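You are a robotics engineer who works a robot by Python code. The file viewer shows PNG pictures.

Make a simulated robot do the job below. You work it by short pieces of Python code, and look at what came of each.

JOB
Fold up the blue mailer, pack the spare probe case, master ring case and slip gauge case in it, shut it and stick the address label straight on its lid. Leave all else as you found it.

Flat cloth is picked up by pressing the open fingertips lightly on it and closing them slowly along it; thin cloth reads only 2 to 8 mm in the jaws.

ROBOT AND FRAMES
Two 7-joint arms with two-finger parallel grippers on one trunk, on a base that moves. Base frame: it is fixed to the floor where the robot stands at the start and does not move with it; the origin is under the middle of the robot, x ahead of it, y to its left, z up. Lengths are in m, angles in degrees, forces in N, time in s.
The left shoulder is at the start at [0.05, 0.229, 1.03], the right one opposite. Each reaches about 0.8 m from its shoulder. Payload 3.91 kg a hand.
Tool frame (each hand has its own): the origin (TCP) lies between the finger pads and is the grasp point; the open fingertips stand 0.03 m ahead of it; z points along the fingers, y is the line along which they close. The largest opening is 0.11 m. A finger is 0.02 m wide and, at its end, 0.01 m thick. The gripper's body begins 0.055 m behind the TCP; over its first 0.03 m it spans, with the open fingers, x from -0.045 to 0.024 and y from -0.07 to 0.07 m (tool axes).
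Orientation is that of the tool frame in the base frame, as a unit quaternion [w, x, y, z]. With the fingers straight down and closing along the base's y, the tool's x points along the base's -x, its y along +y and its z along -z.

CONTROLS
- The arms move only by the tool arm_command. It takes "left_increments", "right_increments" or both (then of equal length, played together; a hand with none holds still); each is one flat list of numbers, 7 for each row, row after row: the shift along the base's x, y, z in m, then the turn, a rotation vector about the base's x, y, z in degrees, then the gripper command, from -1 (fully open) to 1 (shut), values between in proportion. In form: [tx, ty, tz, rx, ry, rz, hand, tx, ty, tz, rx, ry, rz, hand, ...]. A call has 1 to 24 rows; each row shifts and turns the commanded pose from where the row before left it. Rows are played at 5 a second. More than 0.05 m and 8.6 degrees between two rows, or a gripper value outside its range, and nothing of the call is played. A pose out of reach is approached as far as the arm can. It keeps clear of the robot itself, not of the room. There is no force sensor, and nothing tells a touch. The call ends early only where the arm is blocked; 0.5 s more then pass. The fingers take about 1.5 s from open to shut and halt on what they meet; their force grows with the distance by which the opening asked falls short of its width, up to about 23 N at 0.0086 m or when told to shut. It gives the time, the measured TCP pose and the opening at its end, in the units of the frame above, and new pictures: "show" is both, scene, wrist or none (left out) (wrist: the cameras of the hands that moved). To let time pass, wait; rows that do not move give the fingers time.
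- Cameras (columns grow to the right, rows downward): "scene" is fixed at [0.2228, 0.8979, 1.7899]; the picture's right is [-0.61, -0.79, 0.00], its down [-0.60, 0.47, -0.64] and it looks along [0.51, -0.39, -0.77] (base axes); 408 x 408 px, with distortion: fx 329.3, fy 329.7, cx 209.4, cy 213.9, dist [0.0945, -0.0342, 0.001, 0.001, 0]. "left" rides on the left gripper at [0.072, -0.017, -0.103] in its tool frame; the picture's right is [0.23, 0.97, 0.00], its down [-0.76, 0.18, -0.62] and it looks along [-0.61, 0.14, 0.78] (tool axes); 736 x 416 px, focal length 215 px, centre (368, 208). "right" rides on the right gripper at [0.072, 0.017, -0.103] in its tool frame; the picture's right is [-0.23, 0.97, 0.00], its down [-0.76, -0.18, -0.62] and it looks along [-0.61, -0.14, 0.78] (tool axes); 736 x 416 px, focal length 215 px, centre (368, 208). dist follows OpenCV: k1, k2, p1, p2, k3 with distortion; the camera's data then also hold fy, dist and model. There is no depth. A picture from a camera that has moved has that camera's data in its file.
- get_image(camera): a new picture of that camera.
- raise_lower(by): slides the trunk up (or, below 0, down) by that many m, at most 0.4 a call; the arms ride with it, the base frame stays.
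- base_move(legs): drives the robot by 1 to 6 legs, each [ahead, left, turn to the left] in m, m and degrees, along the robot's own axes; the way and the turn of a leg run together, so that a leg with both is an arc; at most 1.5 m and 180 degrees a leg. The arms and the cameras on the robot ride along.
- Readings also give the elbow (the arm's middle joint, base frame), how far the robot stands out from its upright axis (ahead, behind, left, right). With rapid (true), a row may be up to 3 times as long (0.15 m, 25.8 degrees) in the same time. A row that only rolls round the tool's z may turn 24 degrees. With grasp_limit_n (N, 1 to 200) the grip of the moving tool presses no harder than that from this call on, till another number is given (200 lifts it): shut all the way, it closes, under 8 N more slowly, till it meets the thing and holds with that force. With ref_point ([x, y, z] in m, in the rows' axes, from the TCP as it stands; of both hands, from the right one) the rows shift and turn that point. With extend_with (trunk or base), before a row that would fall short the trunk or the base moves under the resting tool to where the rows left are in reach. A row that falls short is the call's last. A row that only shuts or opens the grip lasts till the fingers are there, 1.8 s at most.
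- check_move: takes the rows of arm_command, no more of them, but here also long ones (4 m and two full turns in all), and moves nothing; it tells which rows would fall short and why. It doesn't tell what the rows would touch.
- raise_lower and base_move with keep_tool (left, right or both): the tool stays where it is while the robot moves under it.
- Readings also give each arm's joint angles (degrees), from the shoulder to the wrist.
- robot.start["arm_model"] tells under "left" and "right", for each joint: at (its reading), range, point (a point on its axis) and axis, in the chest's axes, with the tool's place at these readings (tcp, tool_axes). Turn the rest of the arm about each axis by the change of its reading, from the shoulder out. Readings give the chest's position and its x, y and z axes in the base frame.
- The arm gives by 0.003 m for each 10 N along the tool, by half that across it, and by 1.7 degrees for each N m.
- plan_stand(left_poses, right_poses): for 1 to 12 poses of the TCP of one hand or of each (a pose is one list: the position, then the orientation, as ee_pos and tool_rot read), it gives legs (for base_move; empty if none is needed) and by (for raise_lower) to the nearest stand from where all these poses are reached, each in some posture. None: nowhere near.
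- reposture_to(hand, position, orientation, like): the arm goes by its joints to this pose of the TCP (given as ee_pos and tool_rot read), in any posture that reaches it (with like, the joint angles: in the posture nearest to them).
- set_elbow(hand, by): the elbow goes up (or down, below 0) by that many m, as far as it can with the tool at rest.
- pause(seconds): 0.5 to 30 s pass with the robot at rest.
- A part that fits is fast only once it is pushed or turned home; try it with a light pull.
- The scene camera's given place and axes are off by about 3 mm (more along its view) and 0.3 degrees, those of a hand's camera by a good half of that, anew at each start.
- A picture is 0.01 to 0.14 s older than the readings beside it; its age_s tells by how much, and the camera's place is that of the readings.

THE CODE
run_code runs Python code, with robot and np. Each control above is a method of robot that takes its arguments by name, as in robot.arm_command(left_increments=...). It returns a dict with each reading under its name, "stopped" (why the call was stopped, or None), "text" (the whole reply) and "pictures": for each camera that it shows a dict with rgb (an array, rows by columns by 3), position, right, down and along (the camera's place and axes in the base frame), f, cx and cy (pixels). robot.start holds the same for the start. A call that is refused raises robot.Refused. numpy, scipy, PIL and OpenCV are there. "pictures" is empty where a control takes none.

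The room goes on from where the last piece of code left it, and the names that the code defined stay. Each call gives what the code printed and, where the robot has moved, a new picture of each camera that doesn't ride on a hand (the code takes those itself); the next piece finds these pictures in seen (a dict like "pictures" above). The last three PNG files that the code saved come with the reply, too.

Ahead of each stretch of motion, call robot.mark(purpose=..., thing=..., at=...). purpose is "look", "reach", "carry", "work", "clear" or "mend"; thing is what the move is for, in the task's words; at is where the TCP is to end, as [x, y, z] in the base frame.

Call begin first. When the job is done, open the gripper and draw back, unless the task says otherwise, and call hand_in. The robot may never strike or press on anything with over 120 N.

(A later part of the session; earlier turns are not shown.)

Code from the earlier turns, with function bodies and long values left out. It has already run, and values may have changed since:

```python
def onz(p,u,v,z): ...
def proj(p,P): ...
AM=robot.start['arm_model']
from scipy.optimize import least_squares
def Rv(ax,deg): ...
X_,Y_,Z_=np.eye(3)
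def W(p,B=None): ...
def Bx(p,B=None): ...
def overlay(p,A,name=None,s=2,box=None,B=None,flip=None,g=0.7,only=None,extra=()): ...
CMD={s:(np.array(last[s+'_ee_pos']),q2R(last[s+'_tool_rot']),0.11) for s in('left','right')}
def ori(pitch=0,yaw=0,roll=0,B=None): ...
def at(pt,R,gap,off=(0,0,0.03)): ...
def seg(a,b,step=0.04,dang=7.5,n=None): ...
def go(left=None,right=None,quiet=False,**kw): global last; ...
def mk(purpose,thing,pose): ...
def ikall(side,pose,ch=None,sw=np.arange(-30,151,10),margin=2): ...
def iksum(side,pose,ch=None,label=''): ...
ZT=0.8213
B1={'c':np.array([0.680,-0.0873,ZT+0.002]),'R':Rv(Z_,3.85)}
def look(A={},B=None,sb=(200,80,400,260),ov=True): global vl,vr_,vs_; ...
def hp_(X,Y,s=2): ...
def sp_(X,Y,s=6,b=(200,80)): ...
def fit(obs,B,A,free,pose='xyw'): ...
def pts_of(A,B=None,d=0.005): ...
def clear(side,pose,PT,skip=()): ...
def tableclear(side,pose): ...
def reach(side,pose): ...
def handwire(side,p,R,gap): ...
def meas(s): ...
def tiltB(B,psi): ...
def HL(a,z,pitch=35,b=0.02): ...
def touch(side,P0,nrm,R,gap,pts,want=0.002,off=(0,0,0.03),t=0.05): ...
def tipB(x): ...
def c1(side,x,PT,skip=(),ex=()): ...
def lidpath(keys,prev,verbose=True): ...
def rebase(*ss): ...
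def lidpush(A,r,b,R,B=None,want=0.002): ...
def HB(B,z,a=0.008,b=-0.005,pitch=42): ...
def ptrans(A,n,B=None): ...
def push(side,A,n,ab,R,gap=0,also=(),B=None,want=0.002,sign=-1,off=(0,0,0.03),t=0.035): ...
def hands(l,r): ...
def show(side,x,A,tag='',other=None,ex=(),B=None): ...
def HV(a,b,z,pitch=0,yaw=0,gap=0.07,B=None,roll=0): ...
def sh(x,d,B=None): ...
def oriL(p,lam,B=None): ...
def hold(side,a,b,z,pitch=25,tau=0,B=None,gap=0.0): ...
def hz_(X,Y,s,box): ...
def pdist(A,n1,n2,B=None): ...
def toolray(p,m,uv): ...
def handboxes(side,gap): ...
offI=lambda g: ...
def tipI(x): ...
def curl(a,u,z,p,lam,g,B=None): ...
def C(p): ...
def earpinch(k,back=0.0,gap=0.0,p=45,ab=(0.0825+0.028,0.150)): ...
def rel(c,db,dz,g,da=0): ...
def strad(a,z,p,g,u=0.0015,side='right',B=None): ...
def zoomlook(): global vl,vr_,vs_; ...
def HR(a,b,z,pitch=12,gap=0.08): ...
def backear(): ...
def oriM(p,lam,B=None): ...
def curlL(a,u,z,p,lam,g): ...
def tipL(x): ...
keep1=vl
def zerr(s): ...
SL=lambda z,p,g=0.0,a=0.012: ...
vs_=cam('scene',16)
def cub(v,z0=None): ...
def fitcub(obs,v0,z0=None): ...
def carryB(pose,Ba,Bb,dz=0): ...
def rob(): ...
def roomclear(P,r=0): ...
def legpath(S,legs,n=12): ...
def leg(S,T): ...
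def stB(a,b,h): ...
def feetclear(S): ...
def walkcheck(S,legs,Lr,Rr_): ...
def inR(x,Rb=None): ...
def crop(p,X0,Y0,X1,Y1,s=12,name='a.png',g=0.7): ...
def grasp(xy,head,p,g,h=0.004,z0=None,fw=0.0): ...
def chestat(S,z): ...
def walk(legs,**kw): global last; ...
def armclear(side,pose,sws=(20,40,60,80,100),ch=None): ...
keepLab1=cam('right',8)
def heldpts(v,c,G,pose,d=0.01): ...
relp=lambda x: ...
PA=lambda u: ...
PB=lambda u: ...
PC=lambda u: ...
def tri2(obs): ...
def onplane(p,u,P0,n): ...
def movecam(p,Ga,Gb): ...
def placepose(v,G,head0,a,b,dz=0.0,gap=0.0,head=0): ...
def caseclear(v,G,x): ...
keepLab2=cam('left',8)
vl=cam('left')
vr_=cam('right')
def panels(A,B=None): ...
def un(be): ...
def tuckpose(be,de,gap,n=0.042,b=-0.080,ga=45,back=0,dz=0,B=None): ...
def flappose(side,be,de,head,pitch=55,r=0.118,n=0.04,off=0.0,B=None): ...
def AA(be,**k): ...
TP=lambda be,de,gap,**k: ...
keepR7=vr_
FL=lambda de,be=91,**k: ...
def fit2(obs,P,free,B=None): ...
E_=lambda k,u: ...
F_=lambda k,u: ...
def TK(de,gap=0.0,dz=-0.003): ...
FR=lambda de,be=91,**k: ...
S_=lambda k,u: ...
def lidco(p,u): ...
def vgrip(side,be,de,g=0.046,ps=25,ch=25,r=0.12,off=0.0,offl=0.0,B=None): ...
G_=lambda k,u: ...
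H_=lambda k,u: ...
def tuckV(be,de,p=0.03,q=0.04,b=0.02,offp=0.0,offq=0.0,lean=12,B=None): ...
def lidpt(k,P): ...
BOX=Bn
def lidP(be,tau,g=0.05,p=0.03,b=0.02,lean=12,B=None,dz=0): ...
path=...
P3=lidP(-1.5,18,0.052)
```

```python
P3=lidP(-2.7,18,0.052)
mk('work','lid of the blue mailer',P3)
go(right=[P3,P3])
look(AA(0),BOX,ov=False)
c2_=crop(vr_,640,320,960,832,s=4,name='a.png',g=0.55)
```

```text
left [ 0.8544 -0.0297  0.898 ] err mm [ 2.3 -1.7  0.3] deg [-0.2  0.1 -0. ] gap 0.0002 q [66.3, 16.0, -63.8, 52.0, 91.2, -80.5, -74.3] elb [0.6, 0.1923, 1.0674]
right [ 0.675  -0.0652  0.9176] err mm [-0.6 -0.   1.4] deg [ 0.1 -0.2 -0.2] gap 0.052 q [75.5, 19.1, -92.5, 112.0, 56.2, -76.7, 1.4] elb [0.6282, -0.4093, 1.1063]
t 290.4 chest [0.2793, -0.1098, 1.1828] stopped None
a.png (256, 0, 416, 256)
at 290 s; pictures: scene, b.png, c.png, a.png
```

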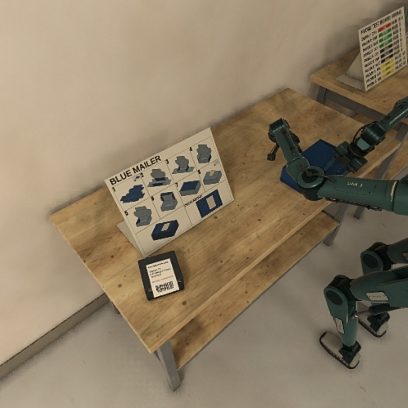

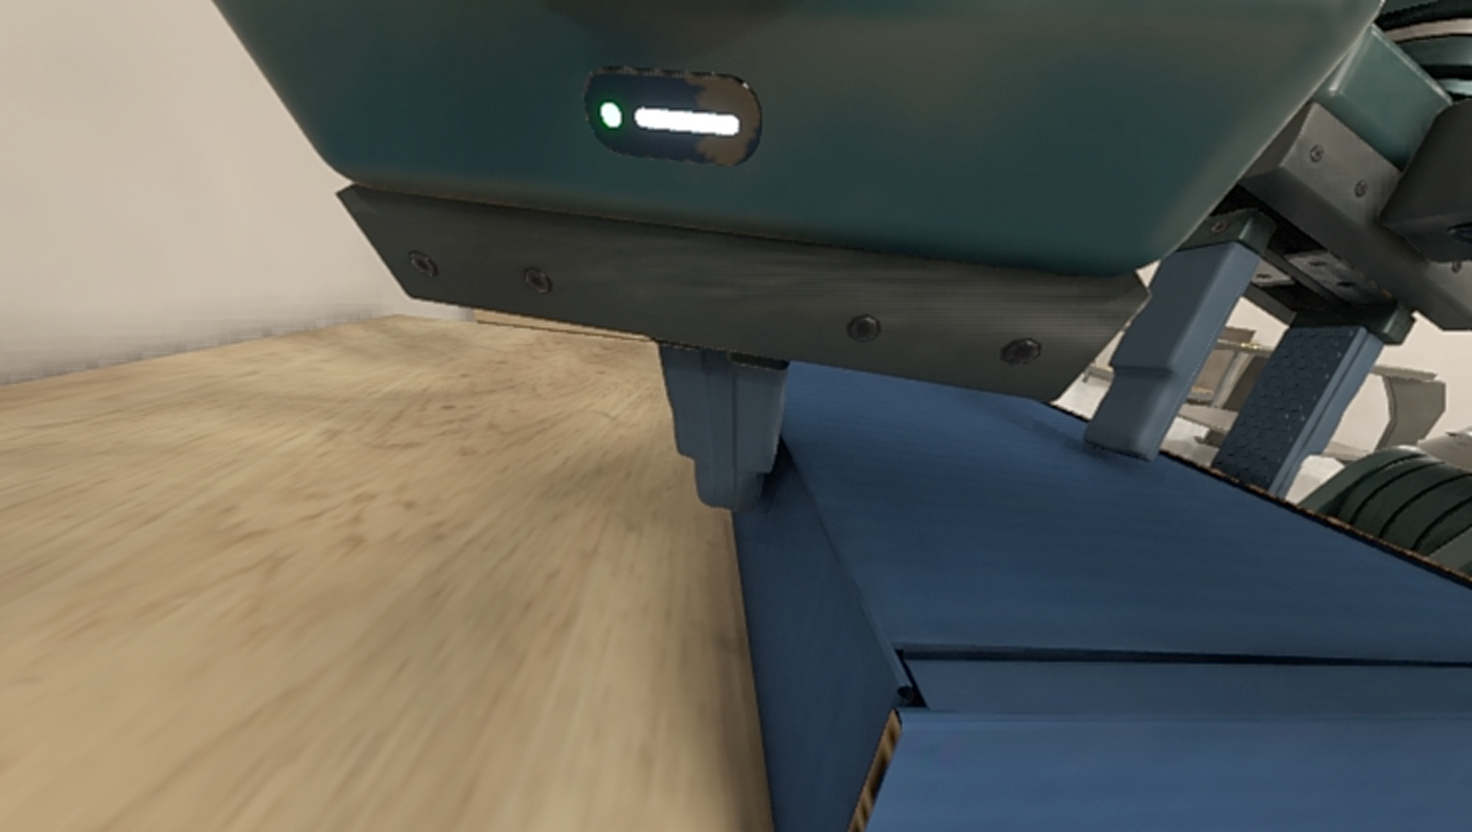

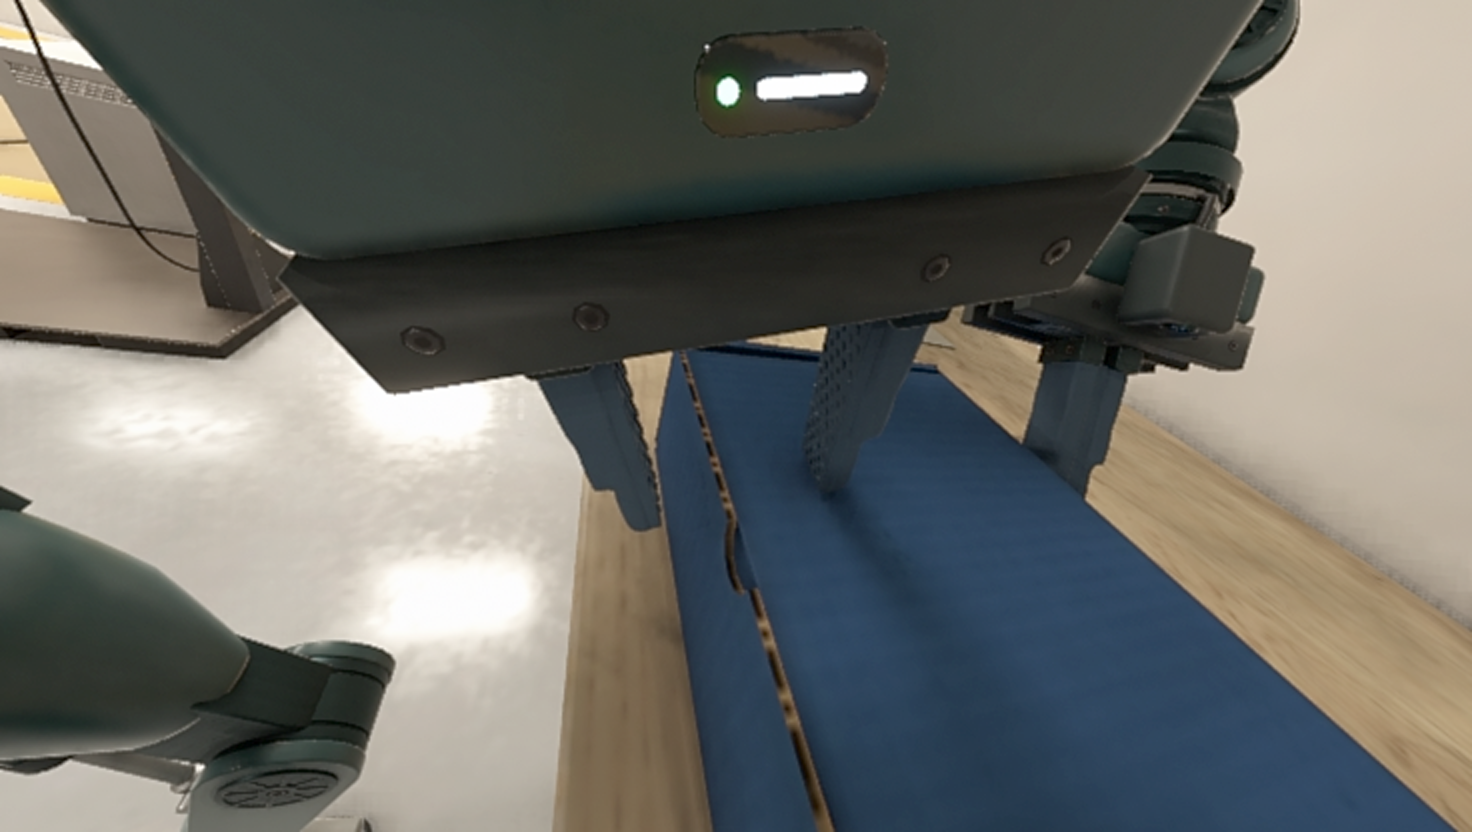

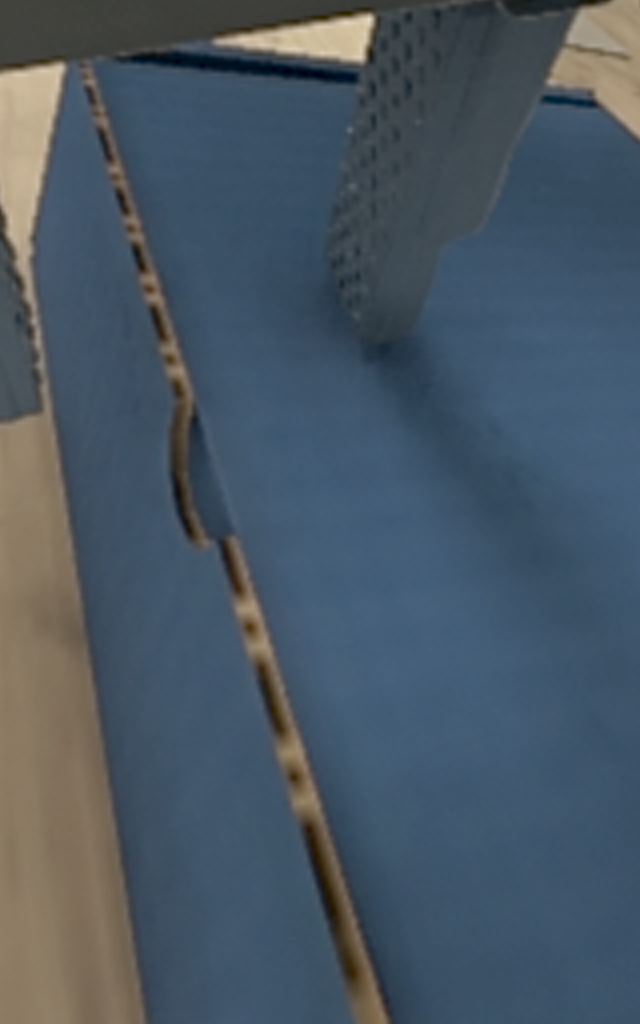

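```python
Ra=CMD['right'];La=CMD['left']
R1=(Ra[0]+BOX['R']@np.array([-0.003,0,0.03]),Ra[1],Ra[2]);L1=(La[0]+BOX['R']@np.array([0.015,0.008,0.015]),La[1],La[2])
mk('clear','lid of the blue mailer',R1)
go(left=seg(La,L1,n=3),right=seg(Ra,R1,n=3))
look(AA(0),BOX,ov=False)
```

```text
left [ 0.8679 -0.0196  0.9131] err mm [ 1.5 -0.7  0.4] deg [-0.2  0.1 -0. ] gap 0.0002 q [68.7, 14.5, -62.9, 46.6, 91.8, -82.7, -77.2] elb [0.6061, 0.192, 1.0812]
right [ 0.6725 -0.0665  0.9476] err mm [-0.1 -1.1  1.4] deg [ 0.2 -0.1 -0.1] gap 0.052 q [78.7, 19.5, -90.5, 114.0, 60.1, -78.9, 1.9] elb [0.6366, -0.4138, 1.1238]
t 291.5 chest [0.2803, -0.1111, 1.1831] stopped None
at 291 s; pictures: scene, a.png, b.png, c.png
```

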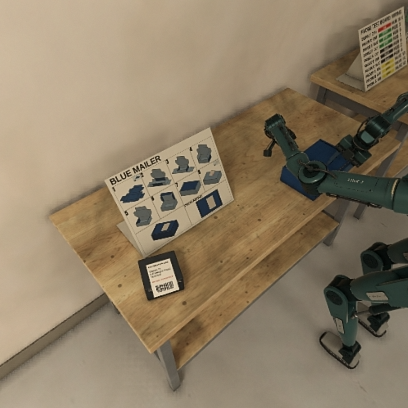

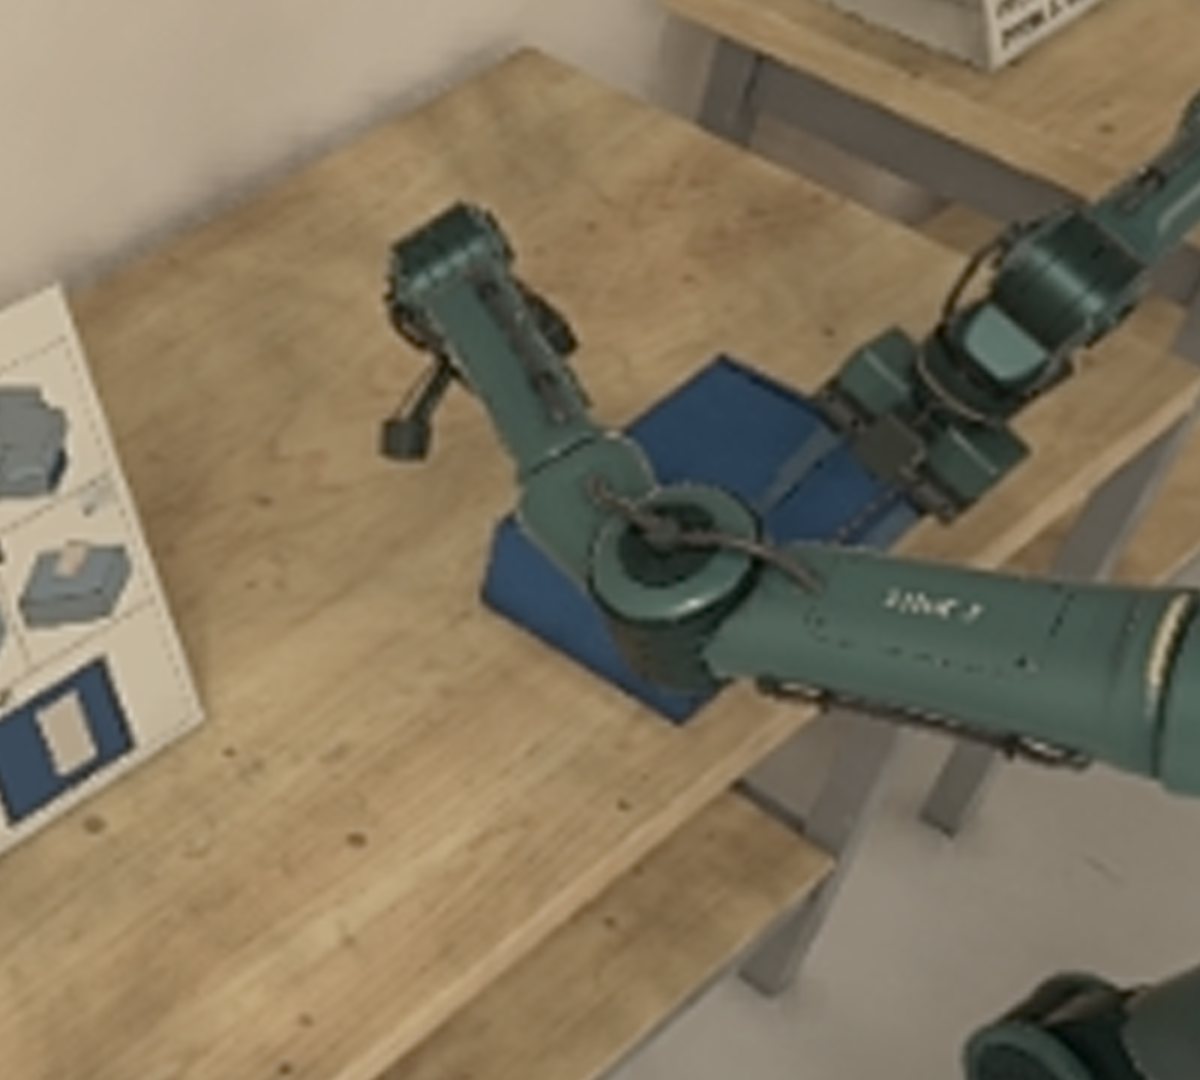

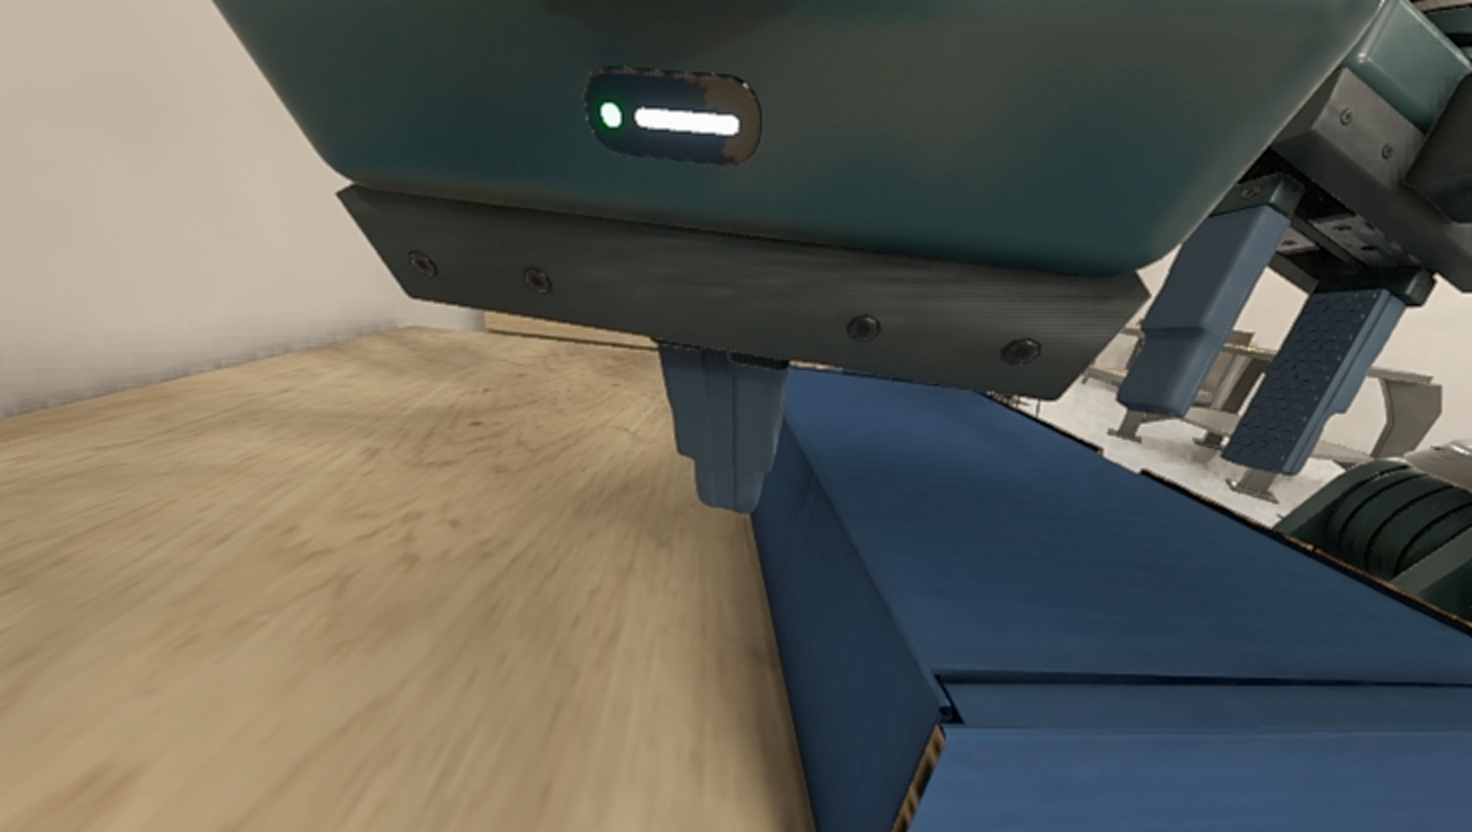

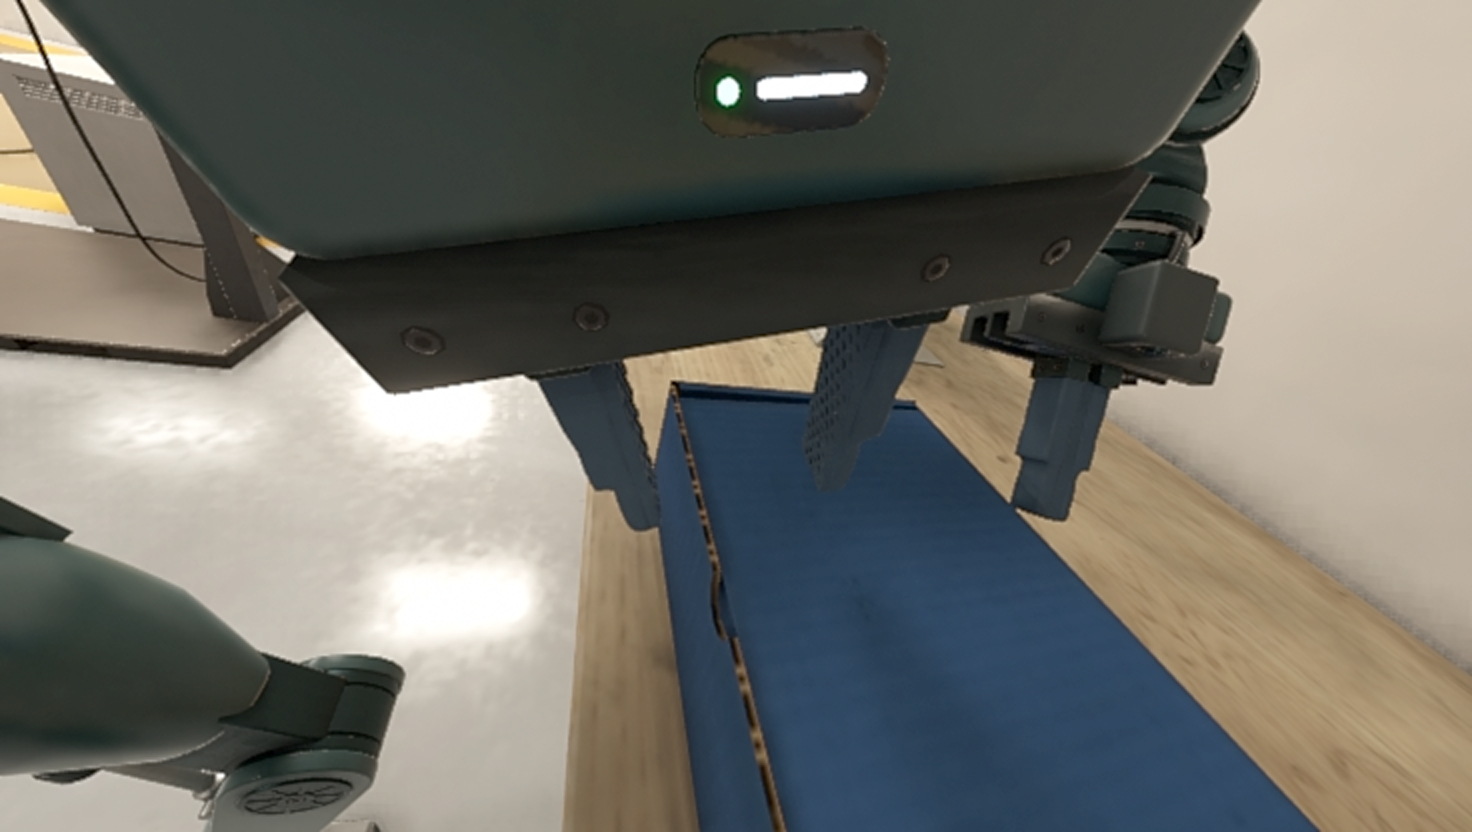

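```python
shutL,shutR,shutS=vl,vr_,vs_
overlay(keepLab1,None,'a.png',flip=2);overlay(keepLab2,None,'b.png',flip=2)
overlay(vs_,None,'c.png',s=7,box=(95,165,245,315))
for p in(keepLab1,keepLab2,keep1,keepR7): print(p['cam'],p['position'].round(3),p['along'].round(2),p['down'].round(2))
```

```text
right [0.598 0.814 1.059] [-0.22 -0.89 -0.41] [-0.21 -0.36  0.91]
left [0.654 0.286 0.989] [ 0.73  0.35 -0.59] [0.5  0.32 0.8 ]
left [ 0.565 -0.013  0.962] [ 0.89  0.28 -0.36] [0.24 0.38 0.89]
right [ 0.859 -0.341  1.188] [ 0.06  0.91 -0.41] [0.19 0.39 0.9 ]
at 291 s; pictures: a.png, b.png, c.png
```

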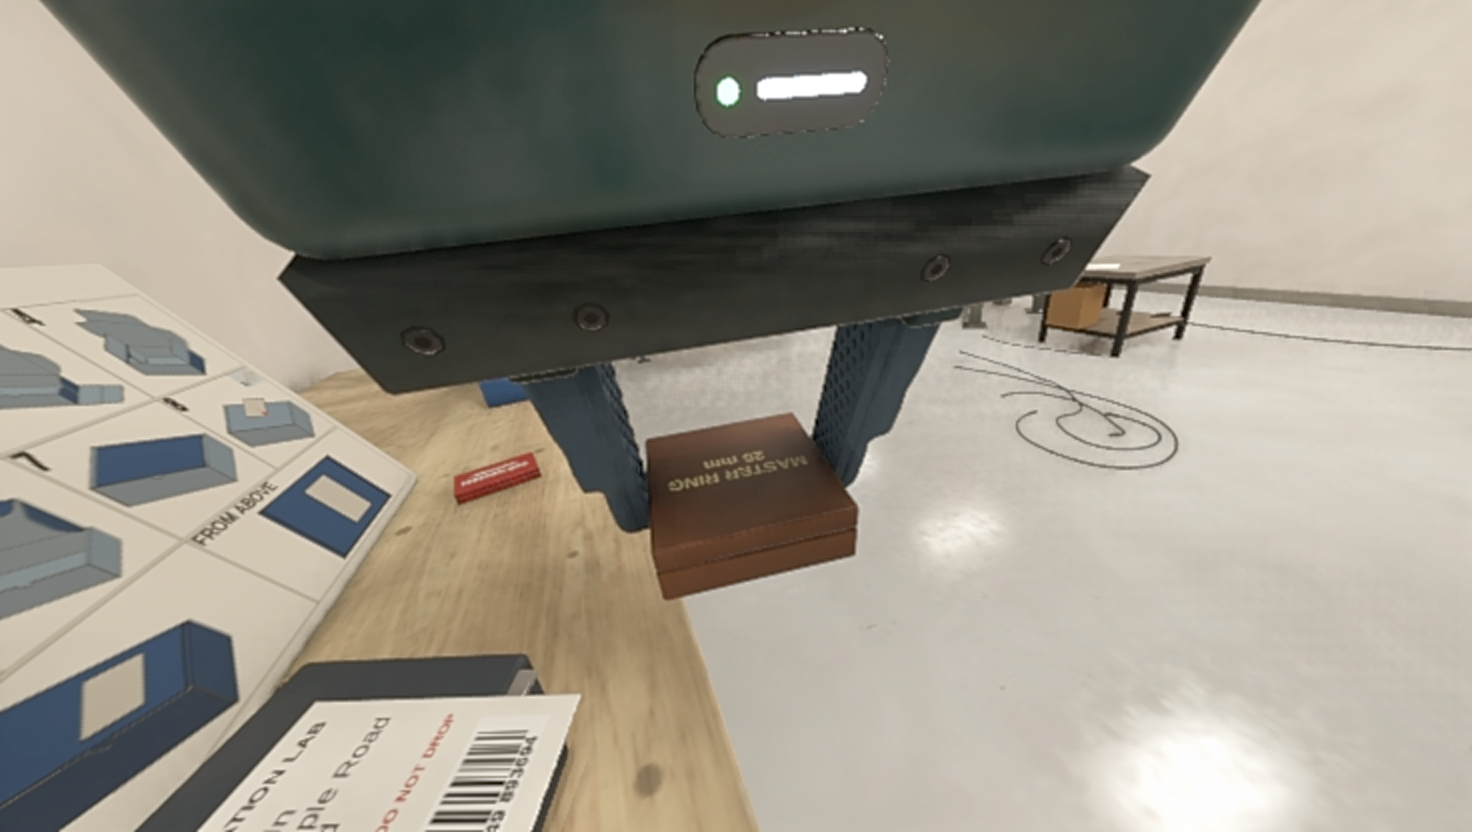

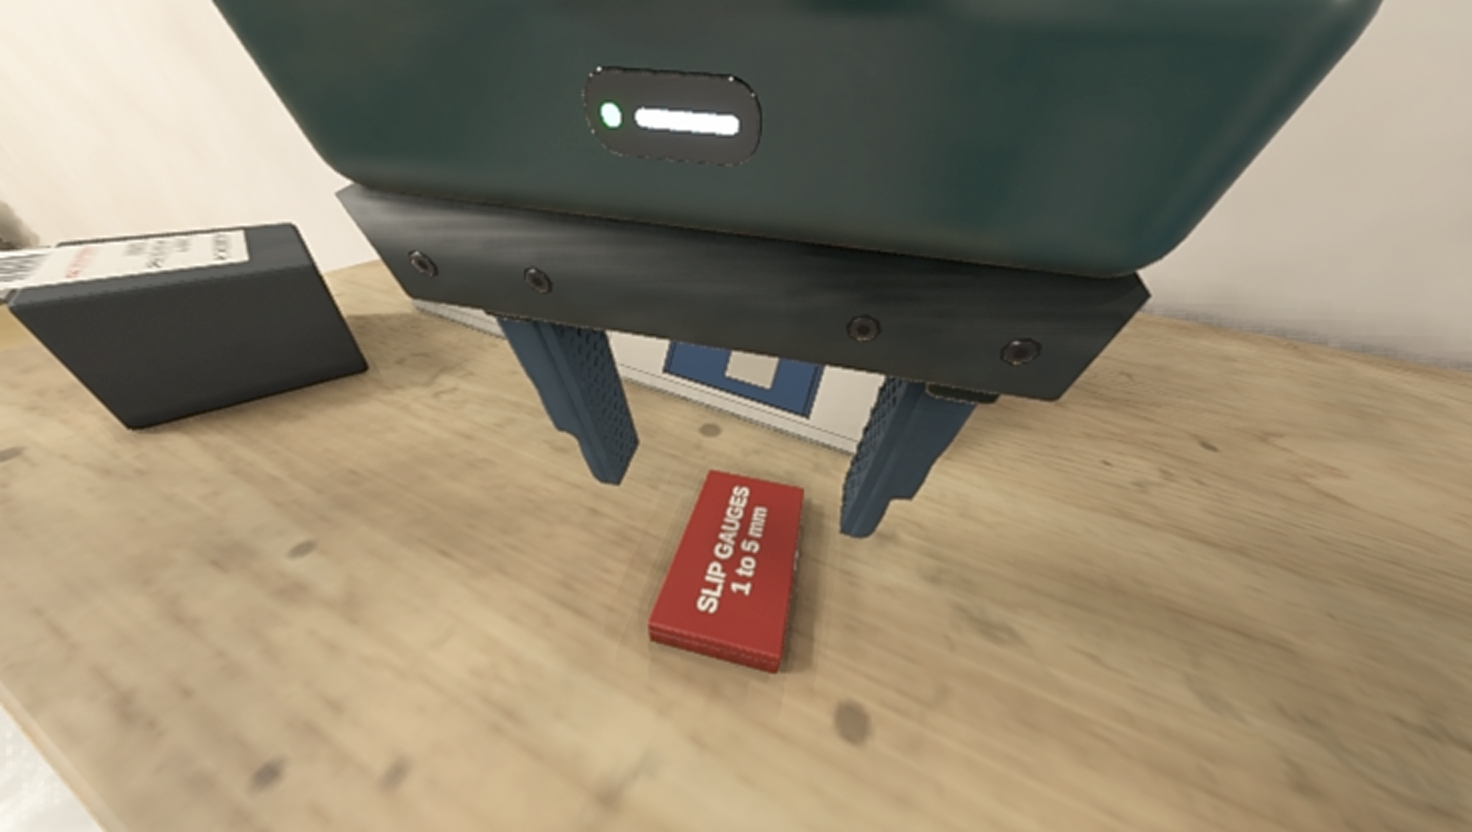

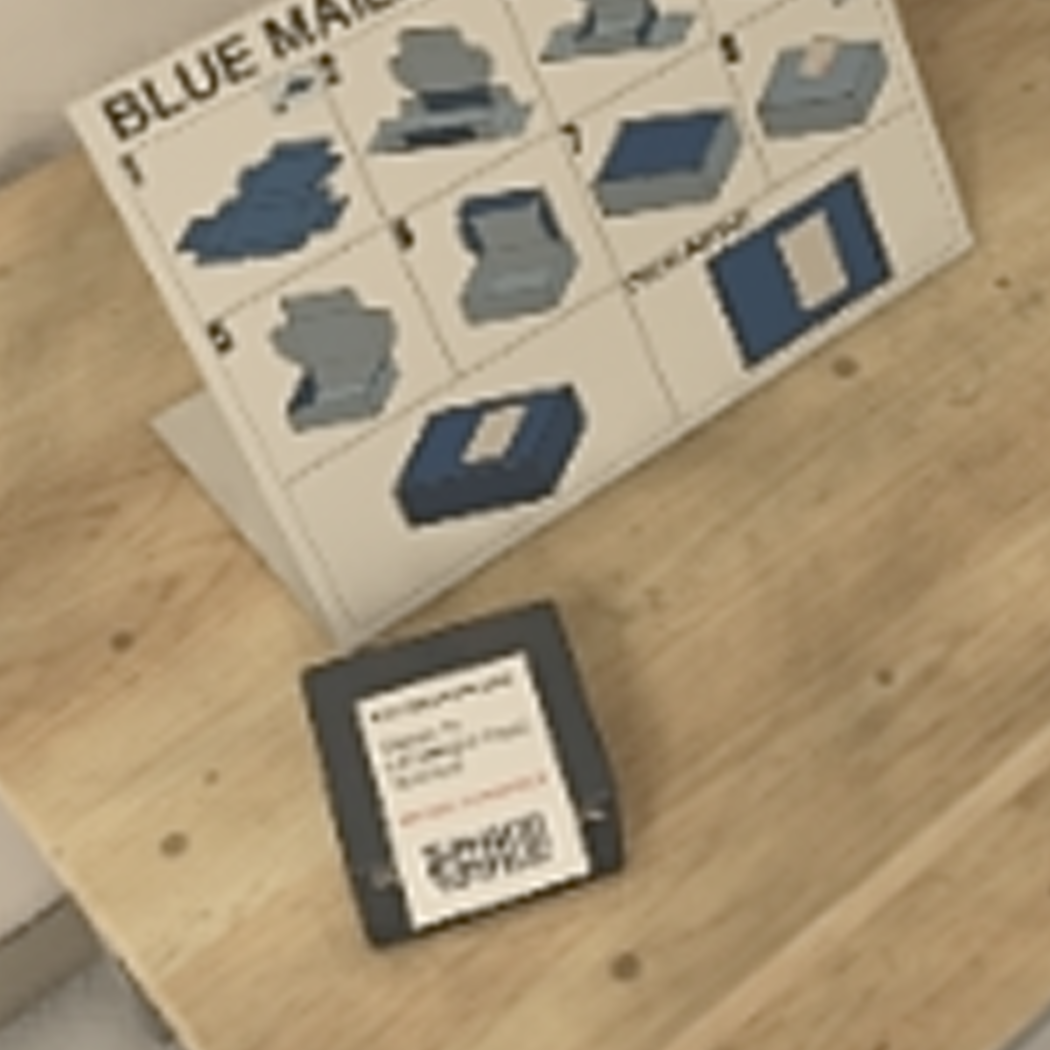

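```python
k1=crop(keepLab1,240,620,640,832,s=6,name='a.png',g=0.6)
k2=crop(keepLab2,0,200,400,450,s=6,name='b.png',g=0.6)
overlay(vs_,None,'c.png',s=16,box=(130,245,195,310),g=0.6)
```

```text
a.png (416, 0, 616, 106)
b.png (536, 191, 736, 316)
at 291 s; pictures: a.png, b.png, c.png
```

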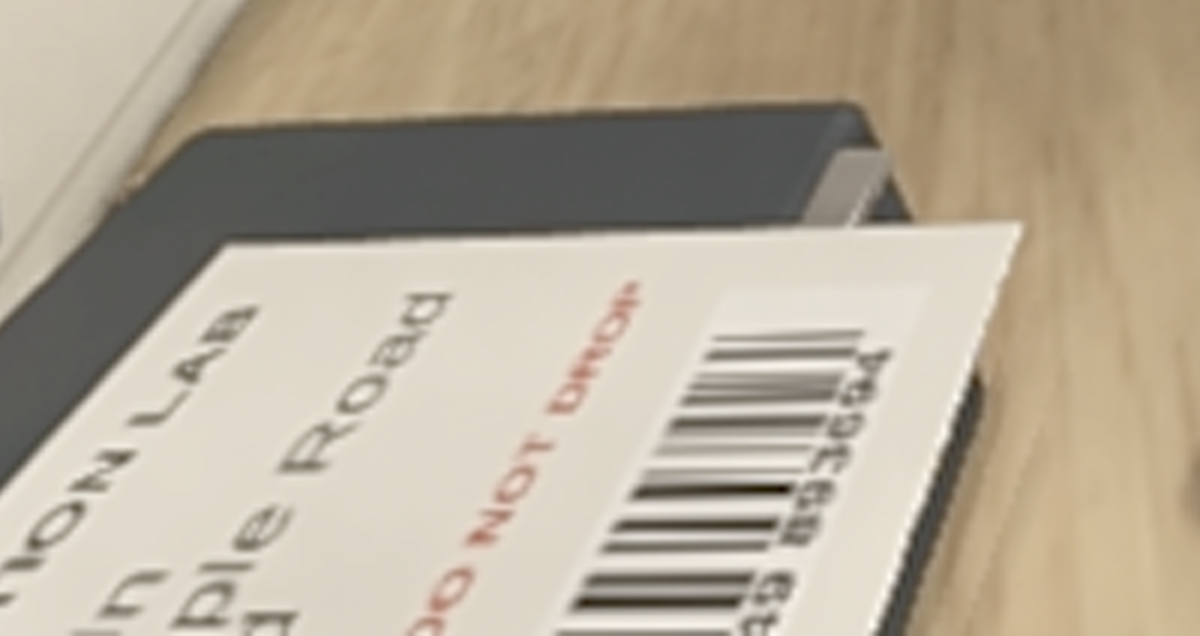

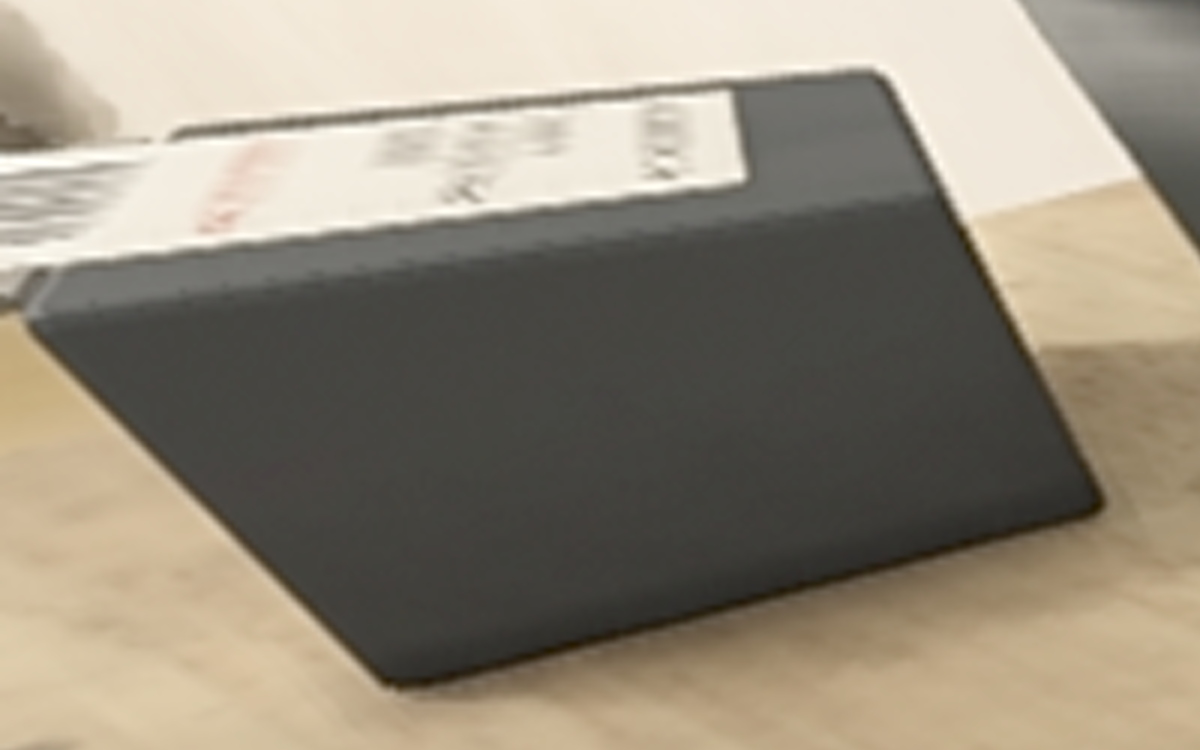

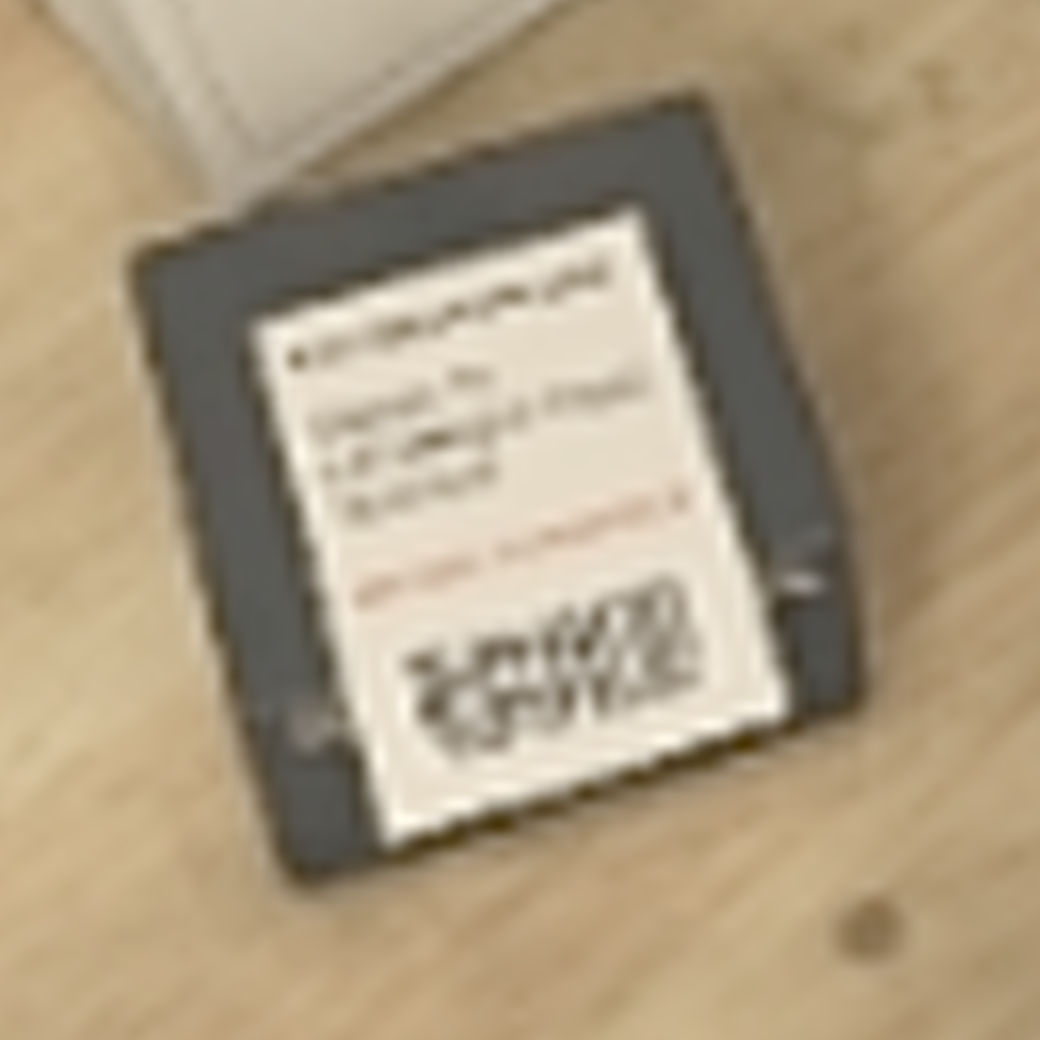

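```python
S=lambda X,Y:np.array(sp_(X,Y,16,(130,245)))
K1=lambda X,Y:hz_(X,Y,6,k1);K2=lambda X,Y:hz_(X,Y,6,k2)
vsL=vs_
print('BR',tri2([(vsL,S(638,205)),(keepLab1,K1(226,242)),(keepLab2,K2(749,181))]))
print('BL',tri2([(vsL,S(248,322)),(keepLab2,K2(732,90))]))
print('FR',tri2([(vsL,S(793,718)),(keepLab1,K1(1025,222))]))
print('peel R',tri2([(vsL,S(822,580)),(keepLab1,K1(892,150))]))
def labpts(v):
    x,y,z,w,L,Wd=v[:6];R=Rv(Z_,w);c=np.array([x,y,z])
    return {k:c+R@np.array([a*L/2,b*Wd/2,0]) for k,(a,b) in dict(BL=(1,1),BR=(1,-1),FR=(-1,-1),FL=(-1,1)).items()}
obsL=[(vsL,'BR',S(638,205)),(vsL,'BL',S(248,322)),(vsL,'FR',S(793,718)),(vsL,'FL',S(387,850)),(keepLab1,'BR',K1(226,242)),(keepLab1,'FR',K1(1025,222)),(keepLab2,'BR',K2(749,181)),(keepLab2,'BL',K2(732,90))]
s=least_squares(lambda v:np.concatenate([proj(p,labpts(v)[k])[0]-u for p,k,u in obsL]),[0.71,0.70,0.9,-17,0.116,0.077],x_scale=[.001,.001,.001,.5,.001,.001])
print(s.x,np.linalg.norm(s.fun.reshape(-1,2),axis=1).round(1));LV=s.x
print({k:v.round(4) for k,v in labpts(LV).items()})
LB=dict(c=LV[:3].copy(),R=Rv(Z_,LV[3]))
for nm,p,u,z in[('peel edge R',keepLab1,K1(892,150),LV[2]-0.001),('peel edge at label',keepLab1,K1(850,225),LV[2]-0.001),('peel back',keepLab1,K1(836,150),LV[2]-0.001),('blk FR top',keepLab1,K1(858,102),LV[2]-0.002),('blk BR top',keepLab1,K1(200,130),LV[2]-0.002),('blk FR bot',keepLab2,K2(392,690),ZT),('blk BR bot',keepLab2,K2(1106,508),ZT),('blk FR bot1',keepLab1,K1(990,385),ZT),('blk FL bot',vsL,S(290,895),ZT),('blk FR bot',vsL,S(870,715),ZT),('blk BL top',vsL,S(125,255),LV[2])]:
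    print(nm,(Bx(onz(p,*u,z),LB)*1000).round(1))
print('in B1',Bx(LB['c'],B1),Bx(W([-LV[4]/2,0,0],LB),B1))
```

```text
BR (array([0.7492289 , 0.6477188 , 0.89691363]), [0.3, 1.8, 1.3])
BL (array([0.77377761, 0.72132888, 0.89675771]), [0.2, 0.6])
FR (array([0.64108421, 0.6847754 , 0.89494001]), [0.3, 1.0])
peel R (array([0.66160276, 0.66407297, 0.89242437]), [0.0, 0.1])
[  0.7072867    0.70327329   0.89690348 -18.73688244   0.11411764
   0.07578214] [0.7 0.3 0.5 0.6 1.  0.3 1.  0.5]
{'BL': array([0.7735, 0.7208, 0.8969]), 'BR': array([0.7492, 0.6491, 0.8969]), 'FR': array([0.6411, 0.6857, 0.8969]), 'FL': array([0.6654, 0.7575, 0.8969])}
peel edge R [-32.8 -49.3  -1. ]
peel edge at label [-32.  -38.7  -1. ]
peel back [-24.4 -49.6  -1. ]
blk FR top [-23.2 -57.8  -2. ]
blk BR top [ 83.  -57.5  -2. ]
blk FR bot [-25.3 -54.2 -75.6]
blk BR bot [ 82.6 -54.5 -75.6]
blk FR bot1 [-22.8 -59.5 -75.6]
blk FL bot [-22.6  58.3 -75.6]
blk FR bot [-23.9 -59.  -75.6]
blk BL top [81.  58.1  0. ]
in B1 [0.08030787 0.78695701 0.07360348] [0.02762556 0.80887238 0.07360348]
at 291 s; pictures: none, as the robot has not moved
```

```python
def flat(pd,B,camside=1,yaw=0,roll=0):
    "fingers along +a pitched down by pd, closing vertically; camside +1: hand camera on the left"
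    z=np.array([np.cos(np.radians(pd)),0,-np.sin(np.radians(pd))]);x=camside*Y_
    return B['R']@Rv(Z_,yaw)@np.stack([x,np.cross(z,x),z],1)@Rv(Z_,roll)
print(AM['left']['range'])
for cs in(1,-1):
  for (a,b,h,z) in[(-0.40,0.22,0,1.183),(-0.45,0.22,0,1.12),(-0.47,0.24,0,1.08),(-0.42,0.35,0,1.183),(-0.40,0.003,-1.75,1.183)]:
    ch=chestat(stB(a,b,h),z);print('cam',cs,(a,b,h,z))
    iksum('left',at(W([-0.057+0.018,0,0],LB),flat(0,LB,cs),0.02),ch,'  label')
    iksum('left',at(W([-0.04,-0.02,0.10]),flat(25,BOX,cs),0.0),ch,'  lid  ')
```

```text
[[-66.0, 170.0], [-23.0, 147.0], [-147.0, 147.0], [2.0, 144.0], [-164.0, 164.0], [-115.0, 115.0], [-172.0, 172.0]]
cam 1 (-0.4, 0.22, 0, 1.183)
  label | q6+1 sw -30..150(19) best 50 [-7, 44, 30, 56, -44, 67, -12] | q6-1 sw 50..150(8) best 140 [35, 80, -91, 56, -125, -71, 126] 
  lid   
cam 1 (-0.45, 0.22, 0, 1.12)
  label | q6+1 sw -30..140(18) best 50 [-1, 50, 25, 61, -44, 61, -3] | q6-1 sw 70..140(5) best 130 [61, 83, -107, 61, -131, -63, 133] 
  lid   
cam 1 (-0.47, 0.24, 0, 1.08)
  label | q6+1 sw -30..150(18) best 50 [-1, 51, 25, 69, -47, 54, 4] | q6-1 sw -30..150(12) best 120 [63, 86, -99, 69, -137, -53, 136] 
  lid   
cam 1 (-0.42, 0.35, 0, 1.183)
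  label | q6+1 sw -30..140(18) best 50 [-17, 34, 26, 87, -48, 46, -6] | q6-1 sw 60..140(7) best 120 [-12, 79, -34, 87, -127, -48, 107] 
  lid   
cam 1 (-0.4, 0.003, -1.75, 1.183)
  label 
  lid   | q6+1 sw -20..140(12) best 20 [17, 5, -63, 117, 139, 89, 148] | q6-1 sw -20..140(17) best 20 [17, 5, -63, 117, -41, -89, -32] 
cam -1 (-0.4, 0.22, 0, 1.183)
  label | q6+1 sw 50..150(11) best 110 [-11, 71, -20, 56, 23, 62, 138] | q6-1 sw -30..150(16) best 40 [-3, 40, 37, 56, 127, -71, -8] 
  lid   
cam -1 (-0.45, 0.22, 0, 1.12)
  label | q6+1 sw 70..140(8) best 110 [2, 78, -31, 61, 27, 56, 142] | q6-1 sw -30..140(15) best 40 [2, 45, 31, 61, 126, -65, 0] 
  lid   
cam -1 (-0.47, 0.24, 0, 1.08)
  label | q6+1 sw -30..150(14) best 110 [2, 84, -30, 69, 31, 50, 142] | q6-1 sw -30..150(16) best 50 [-1, 51, 25, 69, 133, -54, 4] 
  lid   
cam -1 (-0.42, 0.35, 0, 1.183)
  label | q6+1 sw 60..140(9) best 90 [-27, 60, 3, 87, 12, 37, 133] | q6-1 sw -30..140(16) best 50 [-17, 34, 26, 87, 132, -46, -6] 
  lid   
cam -1 (-0.4, 0.003, -1.75, 1.183)
  label 
  lid   | q6+1 sw -20..140(12) best 20 [17, 5, -63, 117, 139, 89, -32] | q6-1 sw -20..140(15) best 20 [17, 5, -63, 117, -41, -89, 148]
at 291 s; pictures: none, as the robot has not moved
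```

```python
def marg(side,pose,ch,b=None,sw=np.arange(0,121,15)):
    o=[x for x in ikall(side,pose,ch,sw=sw) if b is None or np.sign(x[1][5])==b]
    c,Rc=ch;L=np.linalg.norm(pose[0]-0.19*pose[1][:,2]-(c+Rc@[0.05,0.229*(1 if side=='left' else -1),0]))
    return (min(max(x[2] for x in o),(0.60-L)*400) if o else -1)
import time;t0=time.time();res=[]
for h in(0,-10,-20,-30):
  for a in(-0.38,-0.42,-0.46):
    for b in(0.14,0.18,0.22,0.26):
      for z in(1.183,1.10):
        ch=chestat(stB(a,b,h),z)
        m1=marg('left',at(W([-0.039,0,0],LB),flat(0,LB,-1),0.02),ch)
        if m1<3: continue
        m2=marg('left',at(W([-0.04,-0.02,0.10]),flat(20,BOX,-1),0.0),ch)
        if m2<0: continue
        m3=marg('right',at(W([0.04,-0.02,0.076]),ori(20,60,0),0.0),ch)
        res.append((min(m1,m2,m3),a,b,h,z,m1,m2,m3,feetclear(stB(a,b,h))))
for r in sorted(res,reverse=True)[:12]: print(np.round(r,2))
print(time.time()-t0)
```

```text
[ 10.95  -0.42   0.22 -20.     1.18  13.85  10.95  21.56   0.12]
[ 10.56  -0.38   0.22 -30.     1.18  10.56  11.9   21.11   0.07]
[  9.63  -0.42   0.18 -20.     1.1   14.39   9.63  25.26   0.12]
[  9.47  -0.46   0.18 -10.     1.1   11.63   9.47  25.63   0.19]
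[  9.29  -0.46   0.18 -20.     1.1   10.01  14.59   9.29   0.16]
[  8.48  -0.38   0.22 -20.     1.18  17.15   8.48  37.23   0.08]
[  8.18  -0.38   0.26 -30.     1.18  24.16   8.18  18.18   0.07]
[  8.09  -0.42   0.18 -30.     1.1    8.09  11.83   9.12   0.11]
[  7.88  -0.42   0.18 -10.     1.1   17.08   7.88  41.6    0.15]
[  7.86  -0.46   0.22 -20.     1.1   24.03  11.12   7.86   0.16]
[  7.63  -0.38   0.22 -30.     1.1   25.18   7.63  23.27   0.07]
[  7.44  -0.42   0.22 -30.     1.1   22.71   9.31   7.44   0.11]
2.303236246109009
at 291 s; pictures: none, as the robot has not moved
```

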